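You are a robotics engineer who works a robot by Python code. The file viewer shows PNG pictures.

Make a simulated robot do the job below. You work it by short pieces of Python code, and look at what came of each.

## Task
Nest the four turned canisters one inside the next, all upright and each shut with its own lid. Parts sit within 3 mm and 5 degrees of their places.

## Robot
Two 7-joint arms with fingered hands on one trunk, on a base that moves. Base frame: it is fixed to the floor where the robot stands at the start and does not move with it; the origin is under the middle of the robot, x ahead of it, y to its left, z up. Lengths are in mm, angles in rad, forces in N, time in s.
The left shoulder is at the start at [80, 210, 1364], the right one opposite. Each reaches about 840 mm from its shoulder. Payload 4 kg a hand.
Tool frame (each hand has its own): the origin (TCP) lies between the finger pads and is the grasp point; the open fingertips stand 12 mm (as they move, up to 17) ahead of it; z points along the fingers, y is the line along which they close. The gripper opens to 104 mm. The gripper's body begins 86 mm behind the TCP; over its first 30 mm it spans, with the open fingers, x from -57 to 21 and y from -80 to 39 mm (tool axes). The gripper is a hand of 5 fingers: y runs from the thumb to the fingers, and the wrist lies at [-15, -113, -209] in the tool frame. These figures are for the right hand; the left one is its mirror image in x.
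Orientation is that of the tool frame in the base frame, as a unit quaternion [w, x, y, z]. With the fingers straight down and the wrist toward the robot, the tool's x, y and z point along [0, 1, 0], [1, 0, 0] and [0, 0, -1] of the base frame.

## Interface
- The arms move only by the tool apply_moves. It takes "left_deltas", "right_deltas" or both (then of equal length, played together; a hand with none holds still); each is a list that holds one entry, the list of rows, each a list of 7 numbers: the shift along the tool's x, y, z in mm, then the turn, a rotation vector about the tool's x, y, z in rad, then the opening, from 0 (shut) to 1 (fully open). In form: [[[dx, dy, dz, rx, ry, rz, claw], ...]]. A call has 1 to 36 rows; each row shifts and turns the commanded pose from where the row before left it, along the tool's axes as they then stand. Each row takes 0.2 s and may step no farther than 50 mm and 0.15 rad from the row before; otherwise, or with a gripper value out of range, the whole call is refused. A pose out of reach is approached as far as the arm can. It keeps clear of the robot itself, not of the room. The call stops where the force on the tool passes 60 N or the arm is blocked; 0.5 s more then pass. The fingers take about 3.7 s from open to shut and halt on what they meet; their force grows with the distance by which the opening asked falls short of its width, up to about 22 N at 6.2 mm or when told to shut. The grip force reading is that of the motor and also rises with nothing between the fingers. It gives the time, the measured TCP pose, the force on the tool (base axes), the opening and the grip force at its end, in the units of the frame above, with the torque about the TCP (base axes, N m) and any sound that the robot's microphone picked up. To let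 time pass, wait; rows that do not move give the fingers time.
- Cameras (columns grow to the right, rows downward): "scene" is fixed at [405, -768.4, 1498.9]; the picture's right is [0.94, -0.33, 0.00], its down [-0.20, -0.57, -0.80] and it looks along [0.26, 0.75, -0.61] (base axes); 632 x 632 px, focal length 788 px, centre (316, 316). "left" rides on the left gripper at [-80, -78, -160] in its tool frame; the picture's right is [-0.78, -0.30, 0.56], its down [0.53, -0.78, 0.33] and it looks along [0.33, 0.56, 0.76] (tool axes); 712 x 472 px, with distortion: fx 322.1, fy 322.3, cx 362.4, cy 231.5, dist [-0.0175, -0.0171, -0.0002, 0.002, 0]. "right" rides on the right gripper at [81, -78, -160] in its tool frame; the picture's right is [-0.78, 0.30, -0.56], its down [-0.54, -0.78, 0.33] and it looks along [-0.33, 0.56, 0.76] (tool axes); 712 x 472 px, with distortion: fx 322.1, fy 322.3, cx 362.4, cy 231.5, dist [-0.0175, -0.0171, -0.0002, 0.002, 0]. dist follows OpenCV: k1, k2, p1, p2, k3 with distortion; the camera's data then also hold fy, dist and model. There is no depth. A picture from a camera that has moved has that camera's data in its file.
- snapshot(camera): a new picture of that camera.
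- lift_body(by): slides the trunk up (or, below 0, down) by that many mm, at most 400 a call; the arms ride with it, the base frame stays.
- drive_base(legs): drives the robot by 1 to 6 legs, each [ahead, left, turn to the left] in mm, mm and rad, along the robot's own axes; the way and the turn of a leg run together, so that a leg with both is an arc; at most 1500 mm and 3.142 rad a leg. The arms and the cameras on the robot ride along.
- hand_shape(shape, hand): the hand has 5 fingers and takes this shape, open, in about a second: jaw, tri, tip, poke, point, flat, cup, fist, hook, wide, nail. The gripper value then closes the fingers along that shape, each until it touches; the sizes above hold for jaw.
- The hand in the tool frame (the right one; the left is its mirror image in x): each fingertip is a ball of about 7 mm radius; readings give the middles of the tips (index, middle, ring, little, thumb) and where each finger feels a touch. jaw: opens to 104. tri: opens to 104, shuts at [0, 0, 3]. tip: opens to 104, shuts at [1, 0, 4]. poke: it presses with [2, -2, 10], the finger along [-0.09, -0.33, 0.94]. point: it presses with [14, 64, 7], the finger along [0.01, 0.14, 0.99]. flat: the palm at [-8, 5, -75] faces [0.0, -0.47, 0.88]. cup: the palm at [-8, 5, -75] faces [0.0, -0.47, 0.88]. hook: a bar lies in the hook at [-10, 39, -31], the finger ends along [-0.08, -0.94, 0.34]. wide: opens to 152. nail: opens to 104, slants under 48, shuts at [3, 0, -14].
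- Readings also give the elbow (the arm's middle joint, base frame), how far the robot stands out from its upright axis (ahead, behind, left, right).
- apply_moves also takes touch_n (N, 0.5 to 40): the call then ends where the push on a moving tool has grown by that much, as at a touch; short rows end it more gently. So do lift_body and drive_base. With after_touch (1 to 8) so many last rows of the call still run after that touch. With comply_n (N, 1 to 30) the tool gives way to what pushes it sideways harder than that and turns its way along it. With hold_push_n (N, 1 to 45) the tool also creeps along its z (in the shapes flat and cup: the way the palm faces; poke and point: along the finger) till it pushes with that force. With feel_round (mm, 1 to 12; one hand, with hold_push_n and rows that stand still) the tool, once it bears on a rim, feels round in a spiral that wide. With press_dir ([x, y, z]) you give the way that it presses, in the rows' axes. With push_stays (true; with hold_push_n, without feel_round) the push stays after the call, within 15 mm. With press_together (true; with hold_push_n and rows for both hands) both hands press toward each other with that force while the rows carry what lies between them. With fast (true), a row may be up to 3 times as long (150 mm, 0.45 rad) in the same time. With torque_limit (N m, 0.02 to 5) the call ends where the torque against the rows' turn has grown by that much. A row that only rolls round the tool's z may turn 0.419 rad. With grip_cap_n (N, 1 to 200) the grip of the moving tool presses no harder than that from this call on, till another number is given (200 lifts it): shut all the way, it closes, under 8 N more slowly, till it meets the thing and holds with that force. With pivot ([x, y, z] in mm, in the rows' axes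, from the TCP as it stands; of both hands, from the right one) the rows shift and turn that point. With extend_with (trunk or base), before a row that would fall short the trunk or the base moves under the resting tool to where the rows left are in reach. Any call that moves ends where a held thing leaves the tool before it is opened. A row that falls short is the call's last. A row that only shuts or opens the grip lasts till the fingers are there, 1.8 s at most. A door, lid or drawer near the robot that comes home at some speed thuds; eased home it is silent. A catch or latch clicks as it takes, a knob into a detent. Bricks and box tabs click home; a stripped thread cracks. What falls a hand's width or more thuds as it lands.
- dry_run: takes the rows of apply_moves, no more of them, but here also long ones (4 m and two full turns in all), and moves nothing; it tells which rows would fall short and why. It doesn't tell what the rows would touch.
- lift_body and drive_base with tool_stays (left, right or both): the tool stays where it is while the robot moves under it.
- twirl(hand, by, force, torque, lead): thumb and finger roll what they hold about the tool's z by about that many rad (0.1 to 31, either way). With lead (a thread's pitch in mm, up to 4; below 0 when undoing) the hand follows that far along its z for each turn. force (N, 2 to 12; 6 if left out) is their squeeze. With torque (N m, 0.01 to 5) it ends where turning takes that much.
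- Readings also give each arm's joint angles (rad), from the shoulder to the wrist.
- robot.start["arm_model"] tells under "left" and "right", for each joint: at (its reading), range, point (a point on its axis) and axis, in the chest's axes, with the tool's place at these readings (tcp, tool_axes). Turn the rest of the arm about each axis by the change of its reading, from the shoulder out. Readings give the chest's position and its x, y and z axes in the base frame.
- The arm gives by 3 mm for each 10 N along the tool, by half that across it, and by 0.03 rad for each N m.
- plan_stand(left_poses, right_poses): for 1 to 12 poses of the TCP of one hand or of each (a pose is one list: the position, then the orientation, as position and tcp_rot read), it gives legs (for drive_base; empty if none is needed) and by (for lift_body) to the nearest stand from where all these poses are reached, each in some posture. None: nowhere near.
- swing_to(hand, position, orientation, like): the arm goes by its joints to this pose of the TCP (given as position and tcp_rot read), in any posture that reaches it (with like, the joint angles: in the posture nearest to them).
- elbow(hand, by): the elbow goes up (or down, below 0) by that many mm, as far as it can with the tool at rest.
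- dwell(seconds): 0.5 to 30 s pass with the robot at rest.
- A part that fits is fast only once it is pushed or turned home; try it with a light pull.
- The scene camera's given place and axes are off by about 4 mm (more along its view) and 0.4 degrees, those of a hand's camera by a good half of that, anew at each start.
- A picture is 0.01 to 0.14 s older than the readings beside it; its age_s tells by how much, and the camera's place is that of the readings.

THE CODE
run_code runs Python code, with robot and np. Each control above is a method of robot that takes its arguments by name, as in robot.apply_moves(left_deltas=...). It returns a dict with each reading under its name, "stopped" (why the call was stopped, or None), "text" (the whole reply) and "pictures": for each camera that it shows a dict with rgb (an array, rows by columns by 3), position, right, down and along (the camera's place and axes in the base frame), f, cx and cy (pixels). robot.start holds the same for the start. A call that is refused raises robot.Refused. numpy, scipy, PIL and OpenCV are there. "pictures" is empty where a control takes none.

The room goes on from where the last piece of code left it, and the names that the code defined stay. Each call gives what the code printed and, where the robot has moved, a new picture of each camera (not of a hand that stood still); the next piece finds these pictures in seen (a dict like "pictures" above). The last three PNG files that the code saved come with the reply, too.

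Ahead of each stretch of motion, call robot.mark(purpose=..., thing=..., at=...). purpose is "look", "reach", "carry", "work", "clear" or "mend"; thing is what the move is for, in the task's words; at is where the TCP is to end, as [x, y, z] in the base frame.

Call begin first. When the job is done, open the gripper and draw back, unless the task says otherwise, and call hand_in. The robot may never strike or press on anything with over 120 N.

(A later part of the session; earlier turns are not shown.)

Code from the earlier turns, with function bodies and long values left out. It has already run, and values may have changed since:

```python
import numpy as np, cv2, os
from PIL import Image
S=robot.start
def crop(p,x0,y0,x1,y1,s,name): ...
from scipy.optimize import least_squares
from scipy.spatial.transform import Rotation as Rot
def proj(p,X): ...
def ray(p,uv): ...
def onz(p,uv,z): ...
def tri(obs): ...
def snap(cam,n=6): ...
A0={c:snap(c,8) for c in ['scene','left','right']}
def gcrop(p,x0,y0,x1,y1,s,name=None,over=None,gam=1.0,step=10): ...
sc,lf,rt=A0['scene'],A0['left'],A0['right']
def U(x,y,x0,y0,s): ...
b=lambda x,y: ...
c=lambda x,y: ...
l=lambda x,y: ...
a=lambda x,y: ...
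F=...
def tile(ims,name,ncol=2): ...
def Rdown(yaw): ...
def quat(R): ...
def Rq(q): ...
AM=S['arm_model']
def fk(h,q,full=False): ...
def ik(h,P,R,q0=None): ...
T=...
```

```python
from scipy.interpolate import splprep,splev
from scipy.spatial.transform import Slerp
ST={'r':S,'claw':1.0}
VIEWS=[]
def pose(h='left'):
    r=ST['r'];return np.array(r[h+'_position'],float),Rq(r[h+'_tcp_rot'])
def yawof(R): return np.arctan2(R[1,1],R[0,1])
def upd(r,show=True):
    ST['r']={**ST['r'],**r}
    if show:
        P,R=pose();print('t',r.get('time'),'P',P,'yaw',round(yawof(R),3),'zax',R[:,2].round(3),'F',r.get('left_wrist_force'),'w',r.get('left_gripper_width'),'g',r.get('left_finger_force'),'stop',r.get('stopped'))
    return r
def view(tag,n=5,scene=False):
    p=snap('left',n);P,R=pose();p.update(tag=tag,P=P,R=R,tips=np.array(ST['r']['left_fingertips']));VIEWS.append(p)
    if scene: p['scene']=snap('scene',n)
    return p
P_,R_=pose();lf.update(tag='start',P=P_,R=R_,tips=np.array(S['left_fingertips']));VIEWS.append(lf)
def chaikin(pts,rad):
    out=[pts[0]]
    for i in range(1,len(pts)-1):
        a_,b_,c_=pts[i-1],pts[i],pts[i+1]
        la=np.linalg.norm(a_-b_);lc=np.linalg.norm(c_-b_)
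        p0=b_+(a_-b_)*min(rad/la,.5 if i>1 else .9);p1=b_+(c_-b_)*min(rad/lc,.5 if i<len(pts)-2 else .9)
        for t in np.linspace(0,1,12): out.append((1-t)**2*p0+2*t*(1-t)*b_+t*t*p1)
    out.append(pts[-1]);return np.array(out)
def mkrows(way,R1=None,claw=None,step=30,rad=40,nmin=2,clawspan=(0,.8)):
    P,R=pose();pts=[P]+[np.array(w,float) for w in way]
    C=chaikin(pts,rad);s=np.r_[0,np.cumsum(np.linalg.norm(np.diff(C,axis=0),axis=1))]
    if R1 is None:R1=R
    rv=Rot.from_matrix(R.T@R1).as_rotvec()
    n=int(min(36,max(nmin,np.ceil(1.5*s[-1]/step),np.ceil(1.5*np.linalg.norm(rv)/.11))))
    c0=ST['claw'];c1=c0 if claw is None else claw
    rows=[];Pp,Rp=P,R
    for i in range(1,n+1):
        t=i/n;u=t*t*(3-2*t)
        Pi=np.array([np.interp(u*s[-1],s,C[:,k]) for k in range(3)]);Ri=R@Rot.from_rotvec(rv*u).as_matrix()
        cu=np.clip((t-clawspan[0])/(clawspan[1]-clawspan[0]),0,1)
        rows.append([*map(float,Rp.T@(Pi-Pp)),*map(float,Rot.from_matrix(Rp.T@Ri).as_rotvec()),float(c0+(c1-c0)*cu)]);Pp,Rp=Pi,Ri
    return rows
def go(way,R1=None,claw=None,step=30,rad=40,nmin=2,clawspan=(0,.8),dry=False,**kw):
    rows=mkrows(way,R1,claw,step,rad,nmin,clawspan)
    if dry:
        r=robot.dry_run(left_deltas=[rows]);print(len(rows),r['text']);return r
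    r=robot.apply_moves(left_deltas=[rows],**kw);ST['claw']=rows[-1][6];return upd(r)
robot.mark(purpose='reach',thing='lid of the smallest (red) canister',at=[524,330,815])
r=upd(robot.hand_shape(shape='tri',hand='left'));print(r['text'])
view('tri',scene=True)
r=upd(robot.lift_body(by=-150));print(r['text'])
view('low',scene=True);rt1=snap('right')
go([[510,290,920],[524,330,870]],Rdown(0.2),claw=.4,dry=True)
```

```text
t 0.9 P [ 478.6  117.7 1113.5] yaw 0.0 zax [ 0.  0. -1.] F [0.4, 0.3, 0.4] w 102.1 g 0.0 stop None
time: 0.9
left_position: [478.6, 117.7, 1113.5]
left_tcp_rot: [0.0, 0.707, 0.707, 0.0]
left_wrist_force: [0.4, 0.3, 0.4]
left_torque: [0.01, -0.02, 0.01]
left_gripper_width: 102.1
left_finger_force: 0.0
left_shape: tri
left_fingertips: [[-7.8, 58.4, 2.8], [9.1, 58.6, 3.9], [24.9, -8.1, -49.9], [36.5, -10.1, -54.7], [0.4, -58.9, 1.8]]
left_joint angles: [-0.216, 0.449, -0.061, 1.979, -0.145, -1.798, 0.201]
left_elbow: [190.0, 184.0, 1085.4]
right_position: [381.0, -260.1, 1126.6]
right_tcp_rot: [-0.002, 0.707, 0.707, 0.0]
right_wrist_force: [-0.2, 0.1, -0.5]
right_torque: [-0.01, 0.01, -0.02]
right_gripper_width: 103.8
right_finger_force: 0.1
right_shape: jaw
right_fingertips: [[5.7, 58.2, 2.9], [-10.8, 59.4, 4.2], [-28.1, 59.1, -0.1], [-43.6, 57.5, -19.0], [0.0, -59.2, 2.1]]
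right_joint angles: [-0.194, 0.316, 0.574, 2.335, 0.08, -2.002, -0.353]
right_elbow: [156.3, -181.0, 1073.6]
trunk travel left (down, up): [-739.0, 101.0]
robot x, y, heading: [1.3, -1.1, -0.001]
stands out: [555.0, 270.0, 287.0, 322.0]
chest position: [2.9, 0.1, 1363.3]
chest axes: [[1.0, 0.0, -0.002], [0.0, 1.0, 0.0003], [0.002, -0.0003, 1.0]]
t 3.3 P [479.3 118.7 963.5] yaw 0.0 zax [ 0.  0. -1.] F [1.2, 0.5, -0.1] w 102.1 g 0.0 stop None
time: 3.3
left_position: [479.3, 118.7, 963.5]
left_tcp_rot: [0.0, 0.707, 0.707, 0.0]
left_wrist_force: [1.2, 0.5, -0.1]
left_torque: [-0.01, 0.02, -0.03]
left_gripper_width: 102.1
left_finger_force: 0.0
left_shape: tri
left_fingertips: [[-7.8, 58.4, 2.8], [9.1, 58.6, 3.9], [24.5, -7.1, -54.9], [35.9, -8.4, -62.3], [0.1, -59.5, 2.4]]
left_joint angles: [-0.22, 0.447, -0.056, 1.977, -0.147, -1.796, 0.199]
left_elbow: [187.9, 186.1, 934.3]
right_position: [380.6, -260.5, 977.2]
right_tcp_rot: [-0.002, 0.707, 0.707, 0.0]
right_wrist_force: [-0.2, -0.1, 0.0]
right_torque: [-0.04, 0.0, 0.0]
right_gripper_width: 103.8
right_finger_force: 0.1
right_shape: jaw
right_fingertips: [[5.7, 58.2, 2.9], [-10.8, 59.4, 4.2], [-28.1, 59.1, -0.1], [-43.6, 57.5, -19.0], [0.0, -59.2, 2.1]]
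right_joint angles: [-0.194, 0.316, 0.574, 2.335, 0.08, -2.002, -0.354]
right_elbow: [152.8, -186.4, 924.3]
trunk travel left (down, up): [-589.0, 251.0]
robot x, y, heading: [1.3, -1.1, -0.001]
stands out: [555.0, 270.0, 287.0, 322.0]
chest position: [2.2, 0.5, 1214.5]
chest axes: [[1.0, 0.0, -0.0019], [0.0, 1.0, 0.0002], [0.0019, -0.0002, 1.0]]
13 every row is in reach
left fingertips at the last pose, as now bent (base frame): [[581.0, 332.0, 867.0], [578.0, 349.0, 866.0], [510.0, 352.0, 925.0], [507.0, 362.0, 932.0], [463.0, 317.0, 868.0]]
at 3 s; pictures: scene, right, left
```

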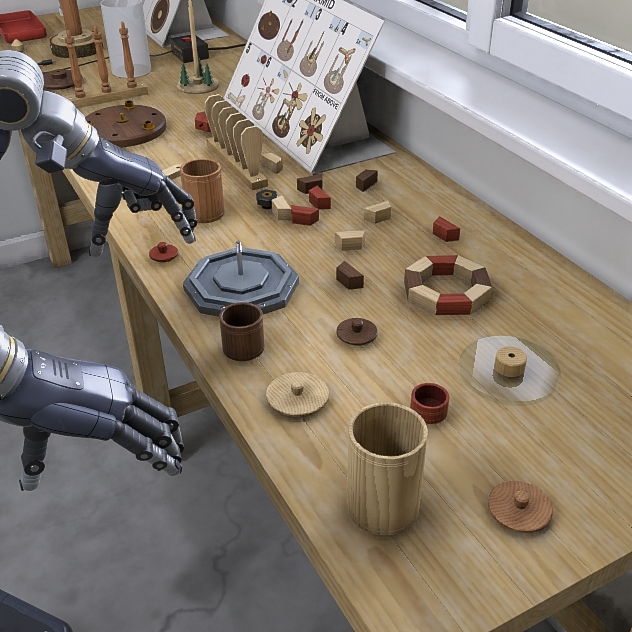

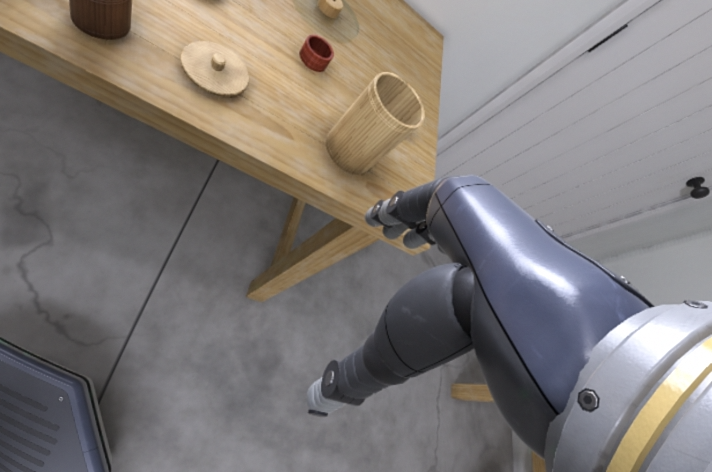

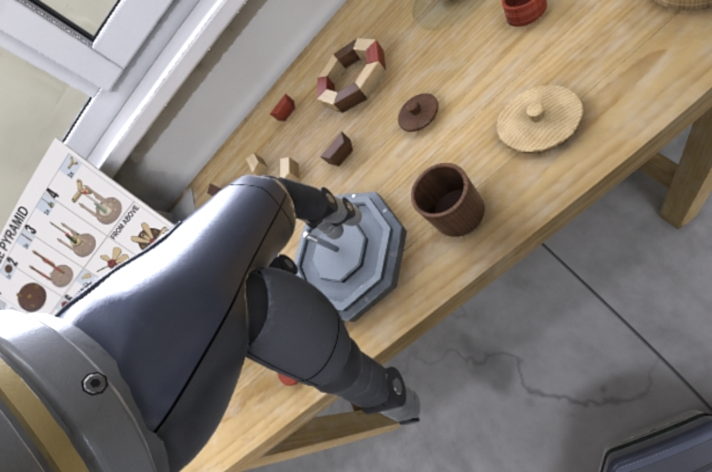

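```python
go([[515,305,915],[523,329,858]],Rdown(0.1),claw=.38)
v=view('l1_hover',scene=True);print(ST['r']['left_fingertips'])
gcrop(v,280,190,480,380,5,'a.png',gam=.8)
gcrop(v['scene'],60,110,240,290,6,'b.png',gam=.7)
```

```text
t 7.0 P [521.6 328.6 859.2] yaw 0.099 zax [-0.002  0.004 -1.   ] F [-0.4, -0.2, -0.1] w 39.9 g 0.0 stop None
[[-8.7, 26.7, 4.6], [8.8, 26.8, 4.3], [24.5, -7.1, -54.9], [35.9, -8.4, -62.3], [0.6, -28.3, 3.0]]
at 7 s; pictures: scene, left, a.png, b.png
```

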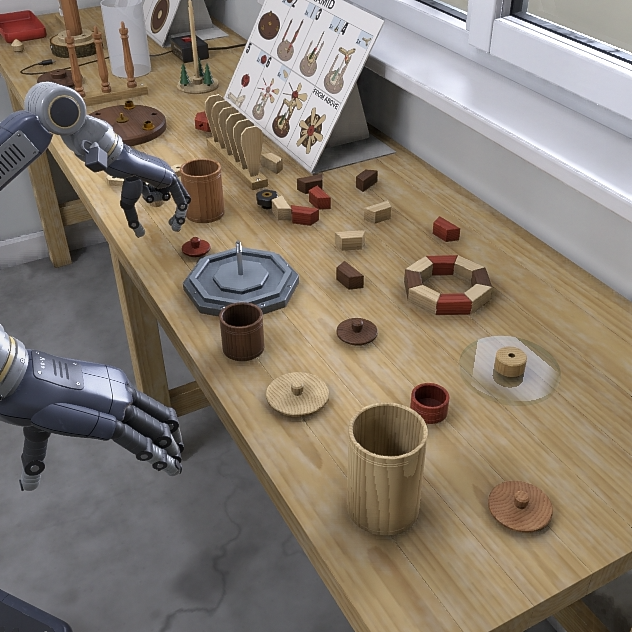

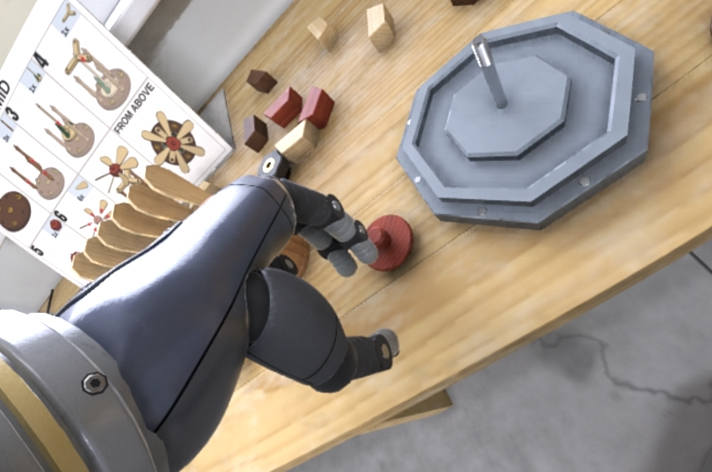

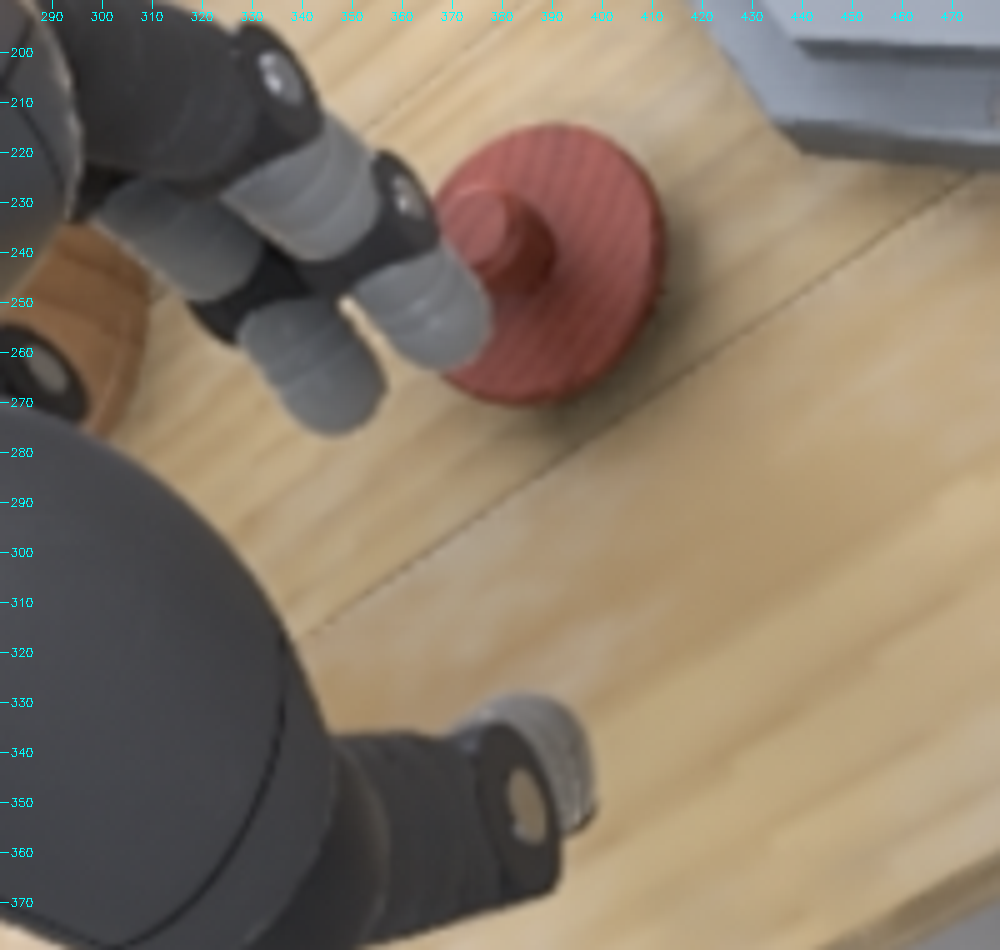

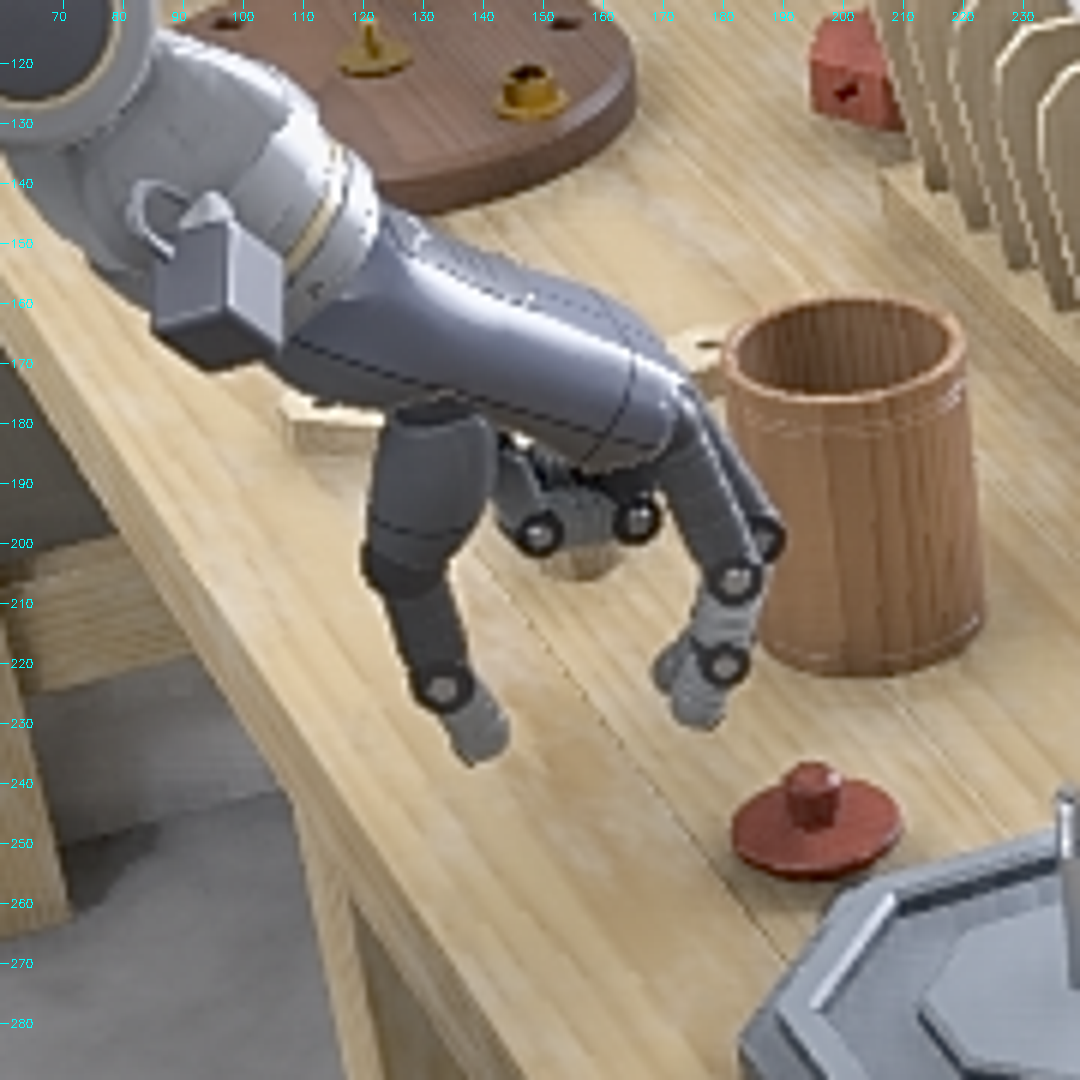

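```python
from scipy.ndimage import map_coordinates,gaussian_filter
TH=np.linspace(0,2*np.pi,180,endpoint=False)
def circ(c,r,Rm=None,th=TH):
    X=np.stack([r*np.cos(th),r*np.sin(th),0*th],1)
    return (X if Rm is None else X@Rm.T)+np.array(c,float)
def camfix(p,e):
    B=np.stack([p['right'],p['down'],p['along']],1);u_,_,vt=np.linalg.svd(B);B=u_@vt
    q=dict(p);q['position']=p['position']+B@e[:3];B2=B@Rot.from_rotvec(np.array(e[3:6])*1e-3).as_matrix()
    q['right'],q['down'],q['along']=B2.T;return q
PAR=dict(zt=[800.],R=[23.2,29,34.7,40.4],H=[29,60,91,122.],wall=[4.],lid=[9.,2.5],knob=[7.5,22.],
 c1=[772,-138.],c2=[585,58.],c3=[617,441.],c4=[659,-257.],l1=[578,330.],l2=[744,36.],l3=[800,-311.],l4=[625,-58.],
 scene=[0.]*6,left=[0.]*6,right=[0.]*6)
PAR={k:np.array(v,float) for k,v in PAR.items()}
def shape(par,ob,ft):
    i=int(ob[1])-1;x,y=par[ob];zt=par['zt'][0];R=par['R'][i];H=par['H'][i]
    if ob[0]=='c':
        if ft=='out': return np.r_[circ([x,y,zt+H],R-.7),circ([x,y,zt+H-.7],R),circ([x,y,zt+1],R),circ([x,y,zt],R-1)]
        if ft=='in': return circ([x,y,zt+H-.3],R-par['wall'][0])
    else:
        if ft=='out': return np.r_[circ([x,y,zt+par['lid'][0]],R-.7),circ([x,y,zt+par['lid'][0]-.7],R),circ([x,y,zt+par['lid'][0]-par['lid'][1]],R)]
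def edges(p,X,nd=60,w=3.,thr=6,mask=None):
    uv=proj(p,X);an=np.linspace(0,2*np.pi,nd,endpoint=False);N=np.stack([np.cos(an),np.sin(an)],1)
    D=uv@N.T;j=D.argmax(0);pts=uv[j];h=D.max(0)
    im=np.asarray(p['rgb'],float);Hh,W=im.shape[:2]
    ts=np.arange(-w-1,w+1.01,.125);out=[]
    for k in range(nd):
        if not(4<pts[k,0]<W-5 and 4<pts[k,1]<Hh-5):continue
        if mask is not None and mask(pts[k]):continue
        tn=np.array([-N[k,1],N[k,0]]);pr=0
        for o in(-1,0,1):
            q=pts[k]+ts[:,None]*N[k]+o*tn
            pr=pr+np.stack([map_coordinates(im[...,c_],[q[:,1],q[:,0]],order=1,mode='nearest') for c_ in range(3)],1)/3
        g=np.linalg.norm(gaussian_filter(pr,(4,0),order=(1,0),mode='nearest'),axis=1)*8
        gi=g[8:-8];m=gi.argmax()
        if gi[m]<thr or m==0 or m==len(gi)-1:continue
        t=ts[8:-8][m];out.append([*N[k],h[k]+t,*(pts[k]+t*N[k]),gi[m]])
    return np.array(out).reshape(-1,6)
def sres(p,X,E): return (proj(p,X)@E[:,:2].T).max(0)-E[:,2]
V={v['tag']:v for v in VIEWS}
IM={'s0':('scene',V['l1_hover']['scene']),'L0':('left',V['start']),'L1':('left',V['low']),'L2':('left',V['l1_hover']),'R0':('right',rt),'R1':('right',rt1)}
for k in IM: PAR['v'+k]=np.zeros(6)
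def cam(par,k): return camfix(IM[k][1],par[IM[k][0]]+par['v'+k])
# point features for a first alignment
PT={'hole':{'s0':b(1026,201),'R0':c(953,127),'L0':l(311,216)},'k2':{'s0':b(409,68),'R0':c(511,91),'L0':l(207,652)},
'k4':{'s0':b(168,323),'R0':c(552,402),'L0':l(603,713)},'t1':{'s0':b(700,362),'R0':c(892,316),'L0':l(565,320)},'t2':{'s0':a(507,876),'R0':c(171,190),'L0':l(328,956)}}
tile([gcrop(V['low'],390,60,600,250,3.5),gcrop(rt1,170,0,430,180,3),gcrop(V['low'],290,180,420,330,4.5),gcrop(V['start'],345,220,460,340,5)],'a.png')
tile([gcrop(V['l1_hover'],390,0,670,240,3),gcrop(sc,178,235,305,322,7)],'b.png',1)
```

```text
at 7 s; pictures: a.png, b.png
```

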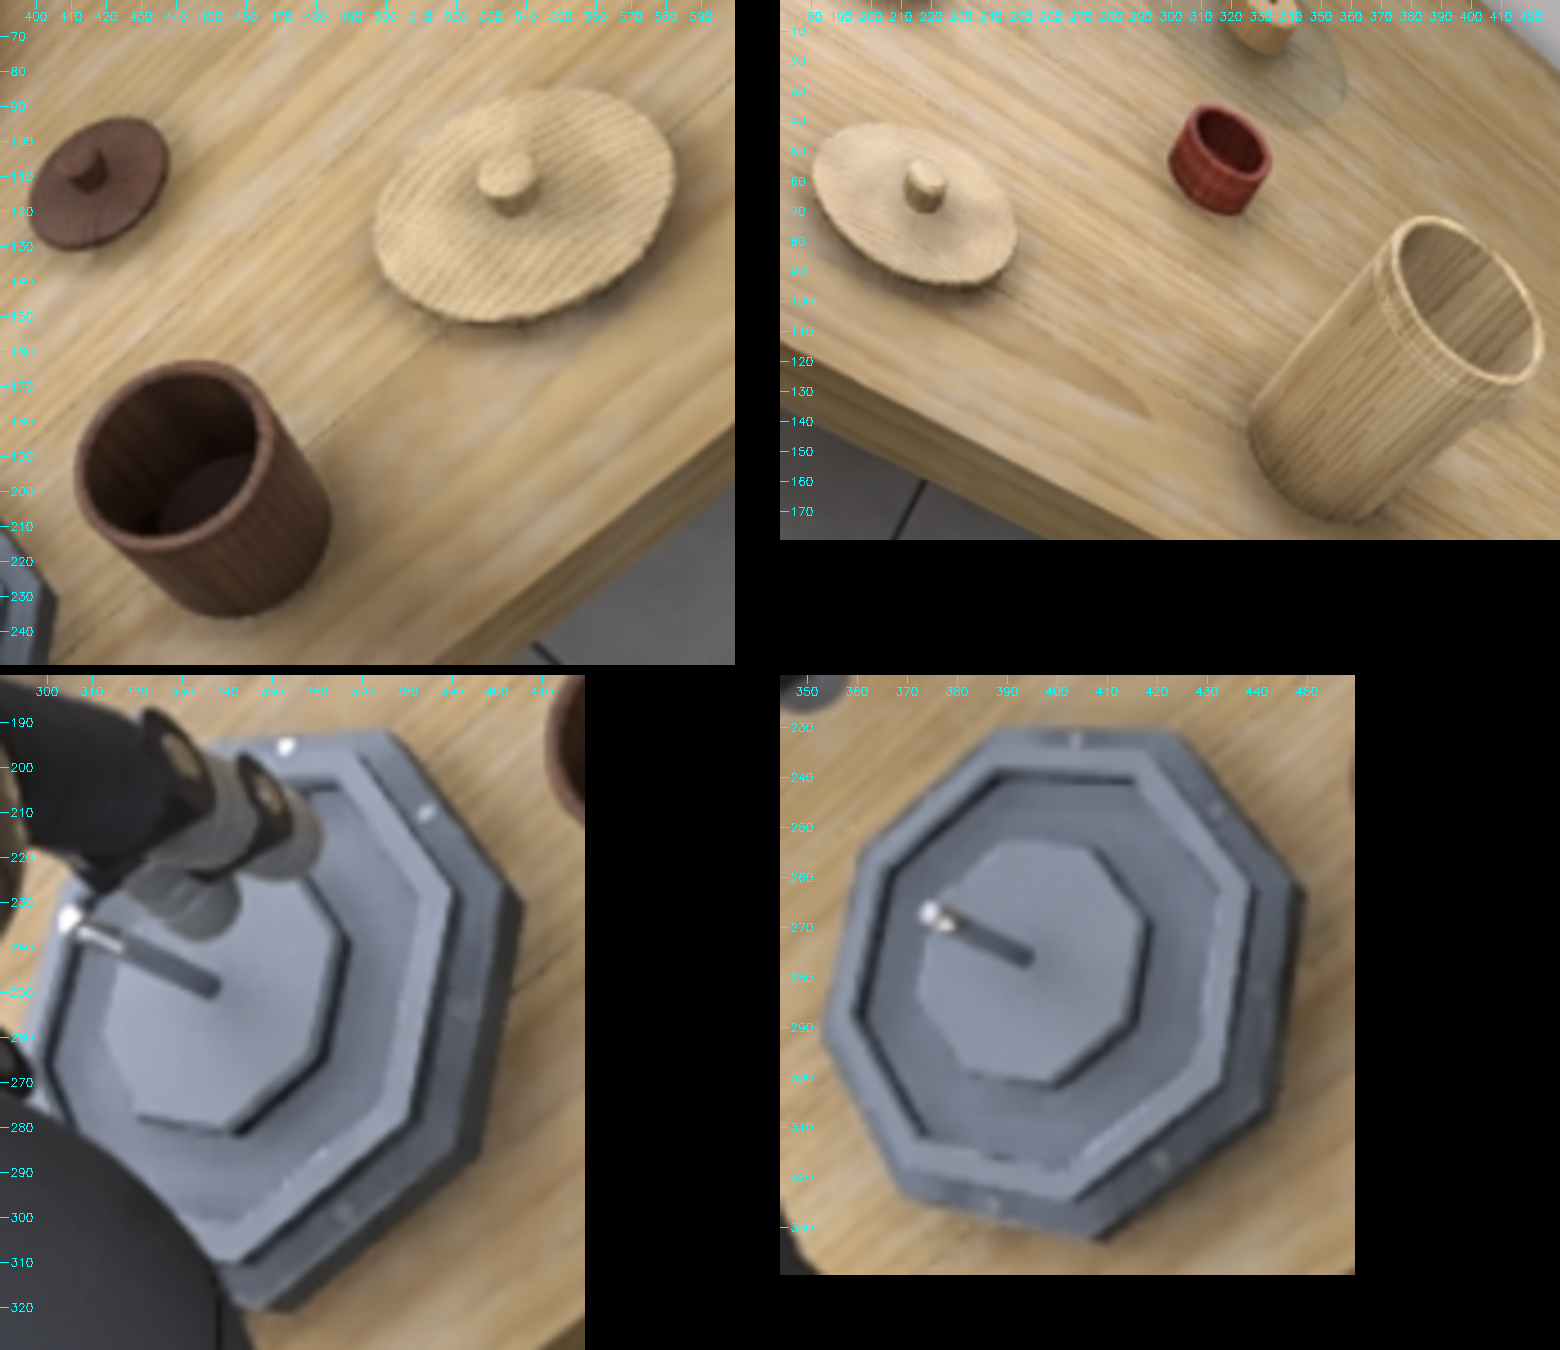

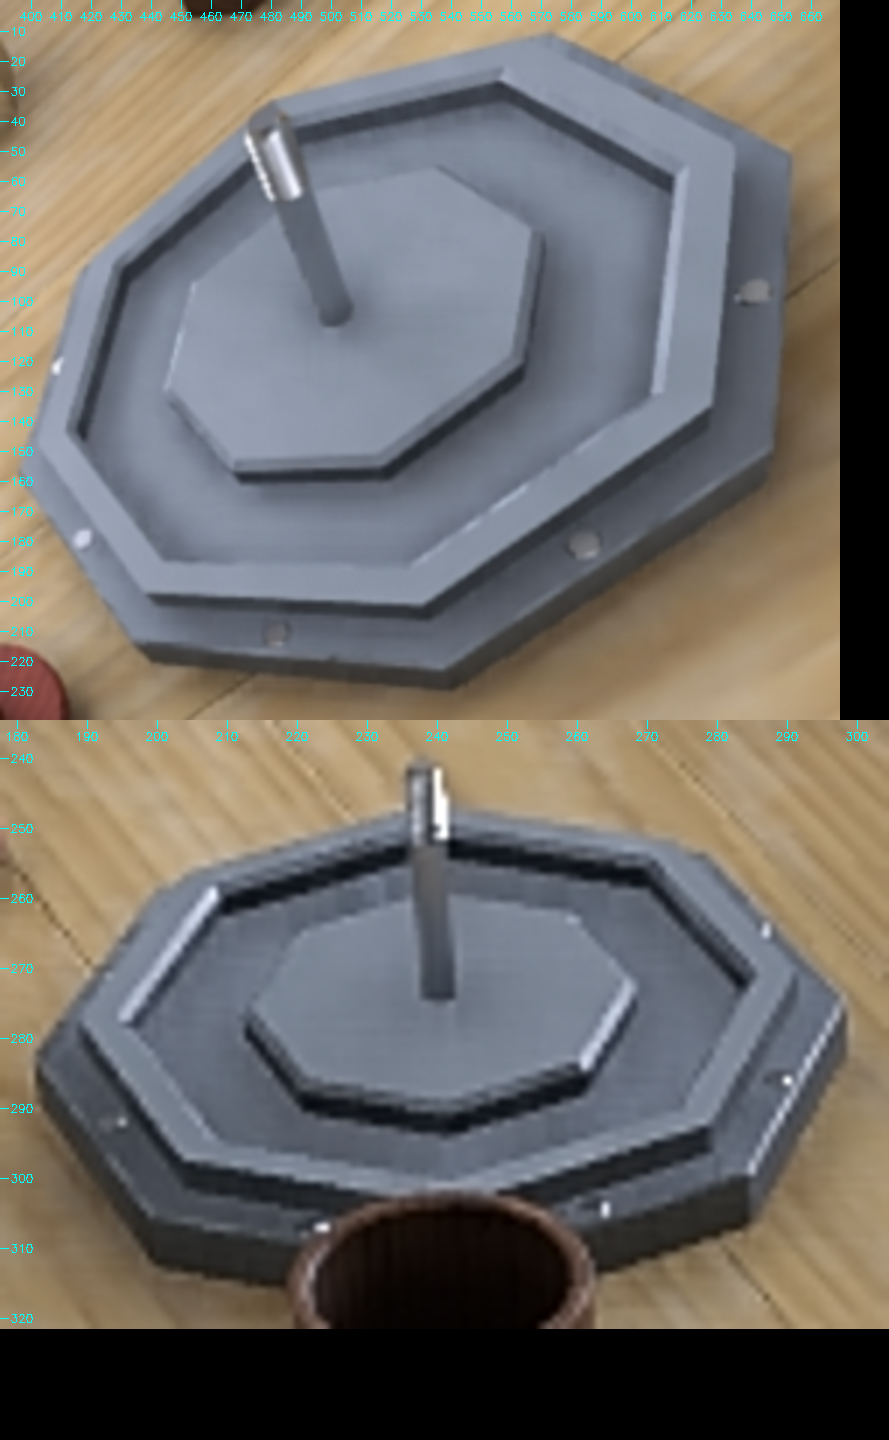

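```python
h2=lambda x,y:U(x,y,390,0,3);h0=lambda x,y:U(x-780,y-675,345,220,5);h1=lambda x,y:U(x,y-675,290,180,4.5);hs=lambda x,y:U(x,y-720,178,235,7)
PT.update(sa={'L2':h2(754,291),'L0':h0(1260,988),'L1':h1(463,1008)},sb={'L2':h2(585,544),'L0':h0(1160,1161),'L1':h1(343,1212),'s0':hs(115,1121)},
 sc_={'L2':h2(276,634),'L0':h0(993,1206)},sd={'L0':h0(1217,810),'L1':h1(426,812),'s0':hs(596,1210)},se={'L0':h0(1076,740),'L1':h1(286,746),'s0':hs(779,1080)},
 peg={'L2':h2(336,311),'L0':h0(1024,957),'L1':h1(210,987),'s0':hs(438,990)})
PT['k4'].update(L1=U(504,172,390,60,3.5),R1=U(926-780,175,170,0,3));PT['t2']['L1']=U(174,455,390,60,3.5);PT['t1']['R1']=U(1230-780,143,170,0,3)
for k,o in PT.items(): PAR['p'+k]=tri([(IM[i][1],u) for i,u in o.items()])[0]
EOBS={}
PRI={'scene':(np.zeros(6),np.array([3,3,6,5,5,5.])),'left':(np.zeros(6),np.array([2,2,3,3,3,3.])),'right':(np.zeros(6),np.array([2,2,3,3,3,3.]))}
EXTRA=[]
def solve(keys,sigp=.6,verbose=True):
    sizes=[len(PAR[k]) for k in keys];x0=np.concatenate([PAR[k] for k in keys]);idx=np.cumsum([0]+sizes)
    def un(x):
        par=dict(PAR)
        for i,k in enumerate(keys):par[k]=x[idx[i]:idx[i+1]]
        return par
    rob=lambda r:np.sign(r)*np.sqrt(2*np.log1p(r*r/2))
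    def f(x):
        par=un(x);C={k:cam(par,k) for k in IM};res=[]
        for k,o in PT.items():
            for i,u in o.items(): res.append(rob((proj(C[i],par['p'+k])[0]-u)/sigp))
        for (i,ob,ft),E in EOBS.items():
            if len(E):res.append(.5*rob(sres(C[i],shape(par,ob,ft),E)/.3))
        for k in keys:
            if k in PRI: res.append((par[k]-PRI[k][0])/PRI[k][1])
            elif k[0]=='v': res.append(par[k]/(np.array([.4,.4,.4,1,1,1.]) if k[1]!='s' else 1e-2))
        for g in EXTRA: res.append(g(par,C))
        res.append((x-x0)*.01)
        return np.concatenate(res)
    s=least_squares(f,x0,method='lm',max_nfev=25*len(x0));PAR.update(un(s.x))
    sd=np.sqrt(np.diag(np.linalg.inv(s.jac.T@s.jac)))
    if verbose:
        for i,k in enumerate(keys):
            if k[0]!='p':print(k,PAR[k].round(1),'+-',sd[idx[i]:idx[i+1]].round(1))
    return s
ck=lambda:['scene','left','right']+['v'+k for k in IM]+['p'+k for k in PT]
s=solve(ck());print(s.cost,{k:PAR['p'+k].round(1) for k in PT})
C={k:cam(PAR,k) for k in IM}
PAR['c1']=PAR['pt1'][:2].copy();PAR['c2']=PAR['pt2'][:2].copy();PAR['l2']=PAR['pk2'][:2].copy();PAR['l4']=PAR['pk4'][:2].copy()
print(tri([(C['s0'],U(811,779,60,110,6)),(C['L2'],U(480,228,280,190,5))]))
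print(tri([(C['s0'],b(533,503)),(C['R0'],c(1112,525)),(C['R1'],U(1468-780,300,170,0,3))]))
```

```text
scene [-0.6  1.3 -0.8 -1.7 -1.5  4.1] +- [2.6 2.6 4.8 2.6 2.7 3.1]
left [ 0.7 -0.5  1.5  0.2  0.2  0.5] +- [1.7 1.6 2.3 2.1 2.3 2.2]
right [-0.1 -0.7 -2.9  2.9 -0.8 -0.6] +- [1.7 1.6 2.1 2.5 2.5 2.5]
vs0 [-0.  0. -0. -0. -0.  0.] +- [0. 0. 0. 0. 0. 0.]
vL0 [-0.1 -0.   0.1  0.1 -0.4  0.1] +- [0.4 0.4 0.4 0.9 0.9 1. ]
vL1 [ 0.2  0.  -0.  -0.1  0.5  0. ] +- [0.4 0.4 0.4 0.9 0.9 1. ]
vL2 [-0. -0.  0.  0. -0. -0.] +- [0.4 0.4 0.4 1.  1.  1. ]
vR0 [-0.1 -0.  -0.1  0.3 -0.5 -0.2] +- [0.4 0.4 0.4 0.9 0.9 1. ]
vR1 [0.1 0.  0.  0.  0.4 0.1] +- [0.4 0.4 0.4 0.9 0.9 1. ]
9.381642070430297 {'hole': array([ 905.5, -104.2,  827.4]), 'k2': array([743.3,  36.5, 821.9]), 'k4': array([625.7, -57.7, 820.2]), 't1': array([ 770.9, -137.8,  826.5]), 't2': array([583.6,  59.2, 858.2]), 'sa': array([577.1, 144.9, 812.6]), 'sb': array([544.8, 195. , 814.3]), 'sc_': array([557.1, 252.2, 815.5]), 'sd': array([634. , 131.8, 813.3]), 'se': array([684. , 163.2, 813.7]), 'peg': array([620.4, 207.7, 822.5])}
(array([576.05517461, 326.87556519, 822.5398055 ]), [array([ 0., -0.]), array([0.1, 0.1])])
(array([ 659.08057835, -256.02894996,  918.32460806]), [array([ 0.5, -0.8]), array([-0.2,  0.5]), array([0. , 0.1])])
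at 7 s; pictures: none, as the robot has not moved
```

```python
PAR['l1']=np.array([576,326.9]);PAR['c4']=np.array([659,-256.]);PAR['H']=np.array([27,58,88.5,119.])
PAR['c3']=onz(C['s0'],a(303,139),888.5)[0,:2];PAR['l3']=onz(C['s0'],b(1067,764),821)[0,:2];print(PAR['c3'],PAR['l3'])
USE={'s0':['c1','c2','c3','c4','l1','l2','l3','l4'],'L0':['c1','c2','l2','l4'],'L1':['c2','l2','l4'],'L2':['l1'],'R0':['c1','c2','c4','l2','l4'],'R1':['c1','c4','l4']}
MASK={('L2','l1'):lambda u:u[0]<371 and 224<u[1]<266,('s0','c1'):lambda u:u[0]<427 and u[1]>405.5}
def redetect(w=2.5,only=None):
    for i,obs in USE.items():
        if only and i not in only: continue
        p=cam(PAR,i)
        for ob in obs:
            for ft in (['out','in'] if ob[0]=='c' else ['out']):
                EOBS[i,ob,ft]=edges(p,shape(PAR,ob,ft),nd=40,w=w,mask=MASK.get((i,ob)))
PRI['lid']=(np.array([9,2.5]),np.array([3,1.]))
gk=['zt','R','H','wall','lid','c1','c2','c3','c4','l1','l2','l3','l4']
import time;t0=time.time()
redetect(2.5);solve(gk,verbose=False);redetect(1.5);s=solve(gk+ck());print(time.time()-t0)
def show(i,ob,sz=380,gam=.7,extra=None):
    p=cam(PAR,i);X=shape(PAR,ob,'out');uv=proj(p,X);c_=(uv.min(0)+uv.max(0))/2;h=int((uv.max(0)-uv.min(0)).max()/2+6)
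    ov=[X[::5]]+([shape(PAR,ob,'in')[::5]] if ob[0]=='c' else [circ([*PAR[ob],PAR['zt'][0]+PAR['knob'][1]],PAR['knob'][0])[::10]])+(extra or [])
    x0,y0=int(c_[0])-h,int(c_[1])-h
    return gcrop(p,x0,y0,x0+2*h,y0+2*h,sz/(2*h),over=ov,gam=gam)
tile([show('s0',o) for o in USE['s0']]+[show('L1','c2'),show('L1','l4'),show('L2','l1'),show('R1','c4')],'a.png',4)
def ball(p,X,r=7):
    d=X-p['position'];d/=np.linalg.norm(d);u=np.cross(d,[0,0,1.]);u/=np.linalg.norm(u);return circ(X,r,np.stack([u,np.cross(d,u),d],1))[::4]
p=cam(PAR,'L2');tp=[p['P']+p['R']@p['tips'][j] for j in(0,1,4)];ps=cam(PAR,'s0')
tile([gcrop(p,310,205,430,375,6,over=[ball(p,t) for t in tp],gam=.7),gcrop(ps,120,205,215,260,8,over=[ball(ps,t)[::2] for t in tp],gam=.7)],'b.png')
```

```text
[617.4767568  444.10479201] [ 798.56680614 -309.99844162]
zt [800.1] +- [2.1]
R [23.2 28.9 33.8 39.5] +- [0.1 0.1 0.2 0.1]
H [ 27.2  58.   89.2 120.3] +- [0.3 0.3 0.5 0.5]
wall [3.9] +- [0.1]
lid [8.1 3.1] +- [0.3 0.3]
c1 [ 772.4 -137.2] +- [2.  1.6]
c2 [585.4  60.9] +- [1.7 1.6]
c3 [617.4 442.7] +- [2.  2.3]
c4 [ 659.5 -256.4] +- [1.8 1.6]
l1 [576.7 328.1] +- [1.9 1.9]
l2 [743.6  36.4] +- [2.  1.6]
l3 [ 800.1 -308.8] +- [2.1 1.8]
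l4 [625.9 -57.5] +- [1.8 1.5]
scene [ 1.6  1.8  2.2 -0.8 -2.9  2.6] +- [2.  1.8 2.7 1.3 1.6 1.6]
left [ 0.   0.   1.9  2.4  0.2 -0.1] +- [1.5 1.5 1.9 1.6 1.7 1.7]
right [ 0.7  0.6 -3.7  5.  -2.5  0.4] +- [1.5 1.4 1.7 1.7 1.7 1.6]
vs0 [ 0.  0.  0. -0. -0.  0.] +- [0. 0. 0. 0. 0. 0.]
vL0 [-0.2  0.3 -0.  -0.2 -0.5  0.3] +- [0.3 0.3 0.4 0.8 0.8 0.9]
vL1 [ 0.2 -0.1 -0.1  0.3  0.4 -0.1] +- [0.3 0.3 0.4 0.8 0.8 0.9]
vL2 [ 0.  -0.2  0.1  0.2  0.1 -0.2] +- [0.4 0.4 0.4 1.  1.  1. ]
vR0 [-0.2  0.1 -0.  -0.1 -0.8  0.2] +- [0.4 0.4 0.4 0.8 0.8 0.8]
vR1 [ 0.2 -0.1 -0.1  0.6  0.6 -0.2] +- [0.4 0.4 0.4 0.8 0.8 0.9]
15.820461750030518
at 7 s; pictures: a.png, b.png
```

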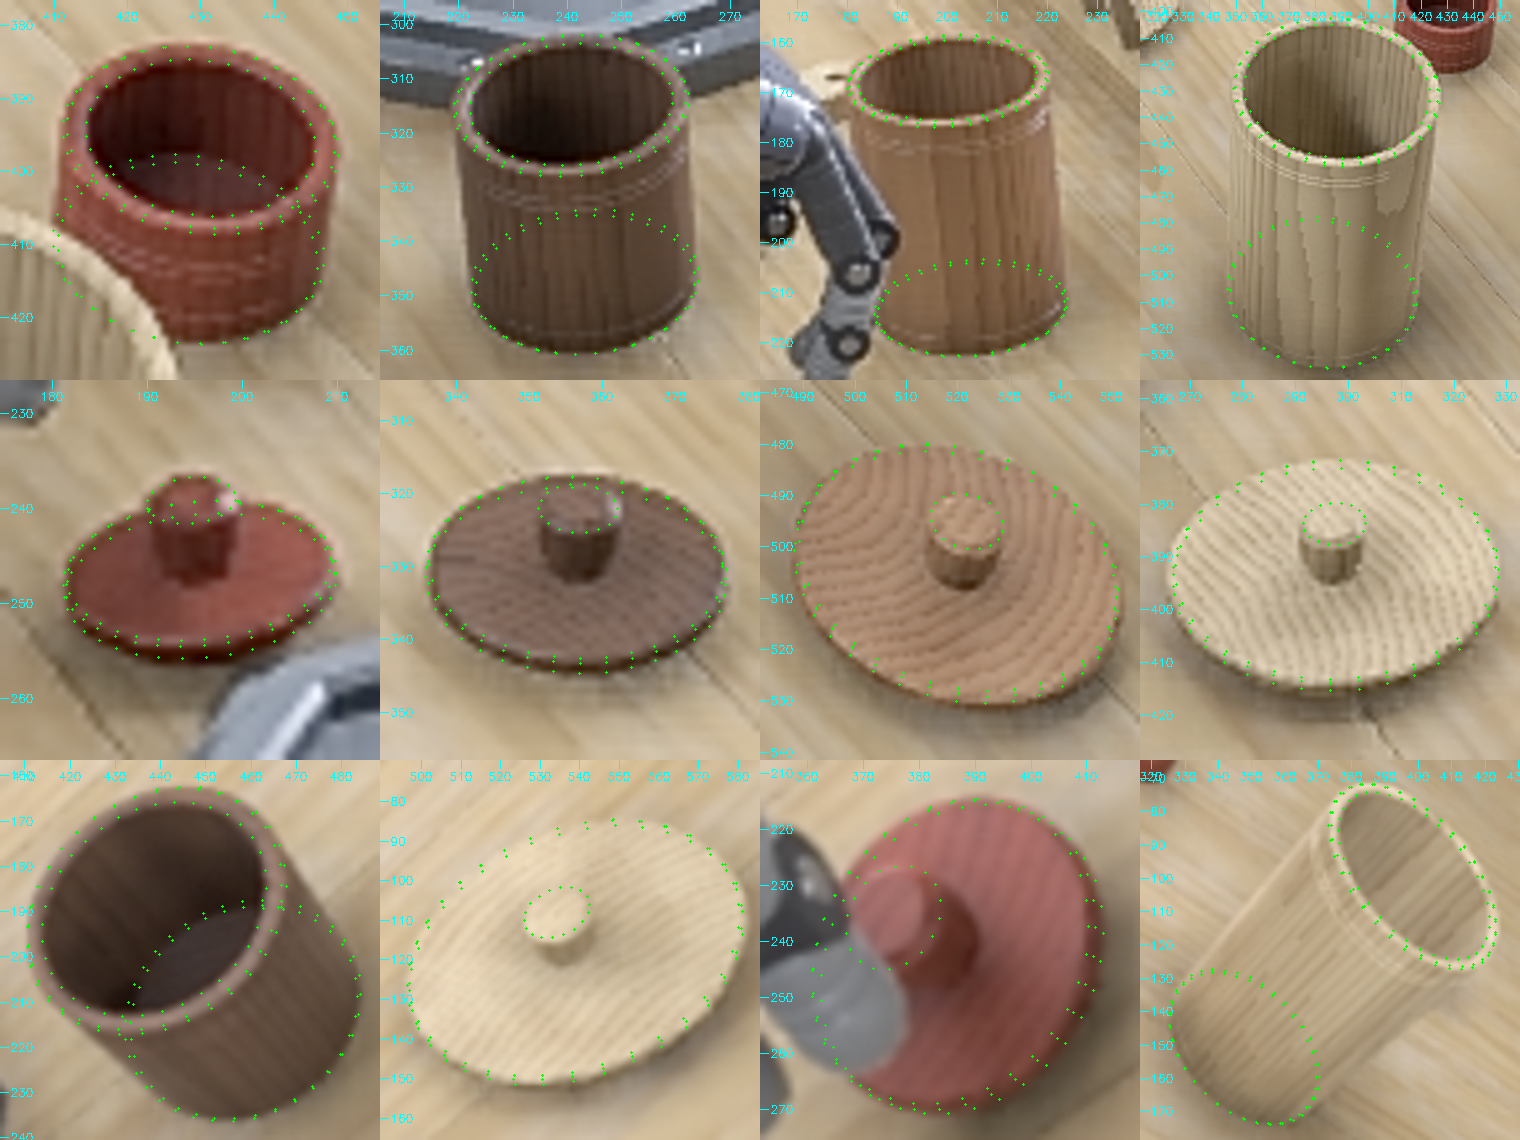

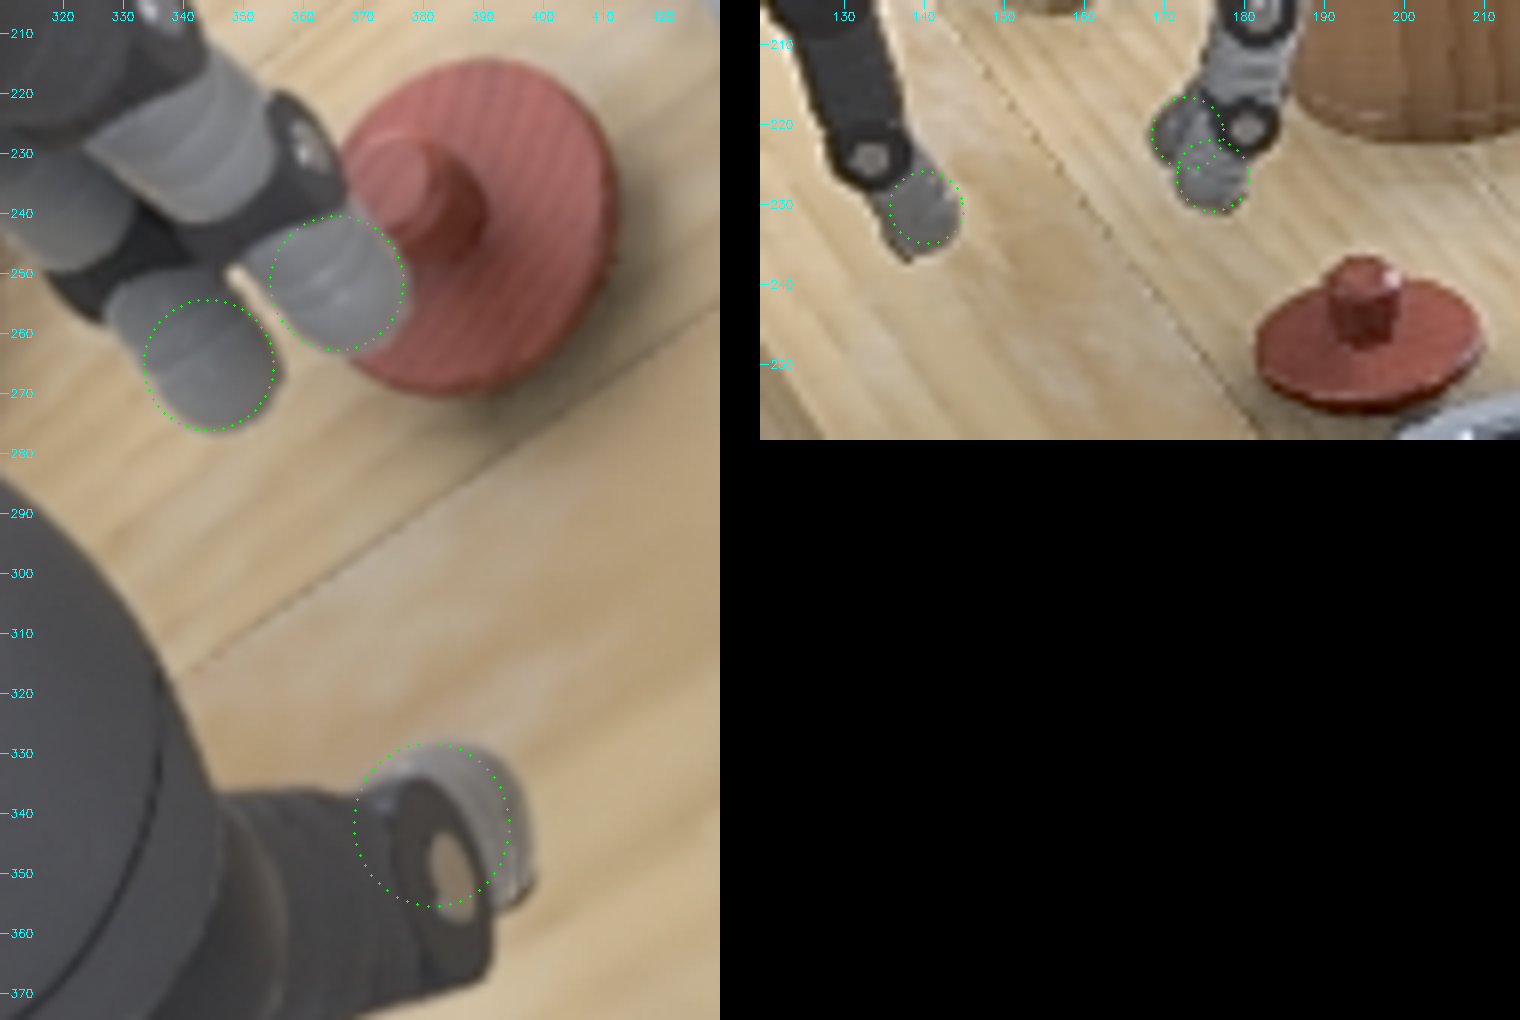

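```python
def tipres(par,C):
    p=IM['L2'][1];q=camfix(p,par['left'])
    X=[p['P']+p['R']@p['tips'][j] for j in(0,1)]
    return ((proj(q,X)-[[366.6,251.7],[345.6,265.6]])/.8).ravel()
EXTRA[:]=[tipres]
solve(gk+ck(),verbose=False);print({k:PAR[k].round(1) for k in gk+['left','scene']})
KOFF=np.array([0.1,1.3,0])
R=Rdown(0.05);tgt=np.r_[PAR['l1'],PAR['zt'][0]+24]-R@KOFF;print(tgt)
robot.mark(purpose='reach',thing='lid of the smallest (red) canister',at=[float(tgt[0]),float(tgt[1]),820])
go([tgt+[-3,0,28],tgt],R,claw=.28,step=16,rad=22)
v=view('l1_near',scene=True);print(ST['r']['left_fingertips'])
def addview(k,v,obs=()):
    IM[k]=('left',v);PAR['v'+k]=np.zeros(6);USE[k]=list(obs)
def lidpts(c,i,Rm=None):
    Rm=np.eye(3) if Rm is None else Rm;c=np.array(c,float)
    return [circ(c,PAR['R'][i-1],Rm)[::4],circ(c+Rm@[0,0,13.5],7.3,Rm)[::10]]
def look(v,over,name='a.png',box=(290,220,440,370),s=5,gam=.7):
    p=camfix(v,PAR['left']);ims=[gcrop(p,*box,s,over=over,gam=gam)]
    if 'scene' in v:
        ps=camfix(v['scene'],PAR['scene']);u=proj(ps,v['P']-[0,0,15])[0].astype(int);h=int(80*788/((v['P']-ps['position'])@ps['along']))
        ims.append(gcrop(ps,u[0]-h,u[1]-h,u[0]+h,u[1]+h,375/h,over=over,gam=gam))
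    tile(ims,name)
look(v,lidpts([*PAR['l1'],PAR['zt'][0]+8],1))
```

```text
{'zt': array([800.5]), 'R': array([23.2, 28.9, 33.8, 39.5]), 'H': array([ 27.2,  58. ,  89.2, 120.3]), 'wall': array([3.9]), 'lid': array([8.1, 3.1]), 'c1': array([ 772.8, -137. ]), 'c2': array([585.9,  61.2]), 'c3': array([617.8, 443.2]), 'c4': array([ 659.8, -256.2]), 'l1': array([577.1, 328.4]), 'l2': array([744. ,  36.7]), 'l3': array([ 800.5, -308.6]), 'l4': array([626.3, -57.2]), 'left': array([-0.6, -0.3,  1.8,  2.4,  0.1,  0.1]), 'scene': array([ 1.7,  1.5,  2.1, -0.6, -2.8,  2.6])}
[575.84303665 328.2795373  824.49955122]
t 8.8 P [576.8 327.7 823.2] yaw 0.057 zax [-0.004 -0.004 -1.   ] F [0.7, -0.7, -0.3] w 27.7 g 0.0 stop None
[[-8.8, 22.8, 4.3], [8.9, 21.5, 3.8], [24.7, -7.6, -55.6], [35.9, -8.4, -62.3], [-0.2, -22.0, 3.5]]
at 9 s; pictures: scene, left, a.png
```

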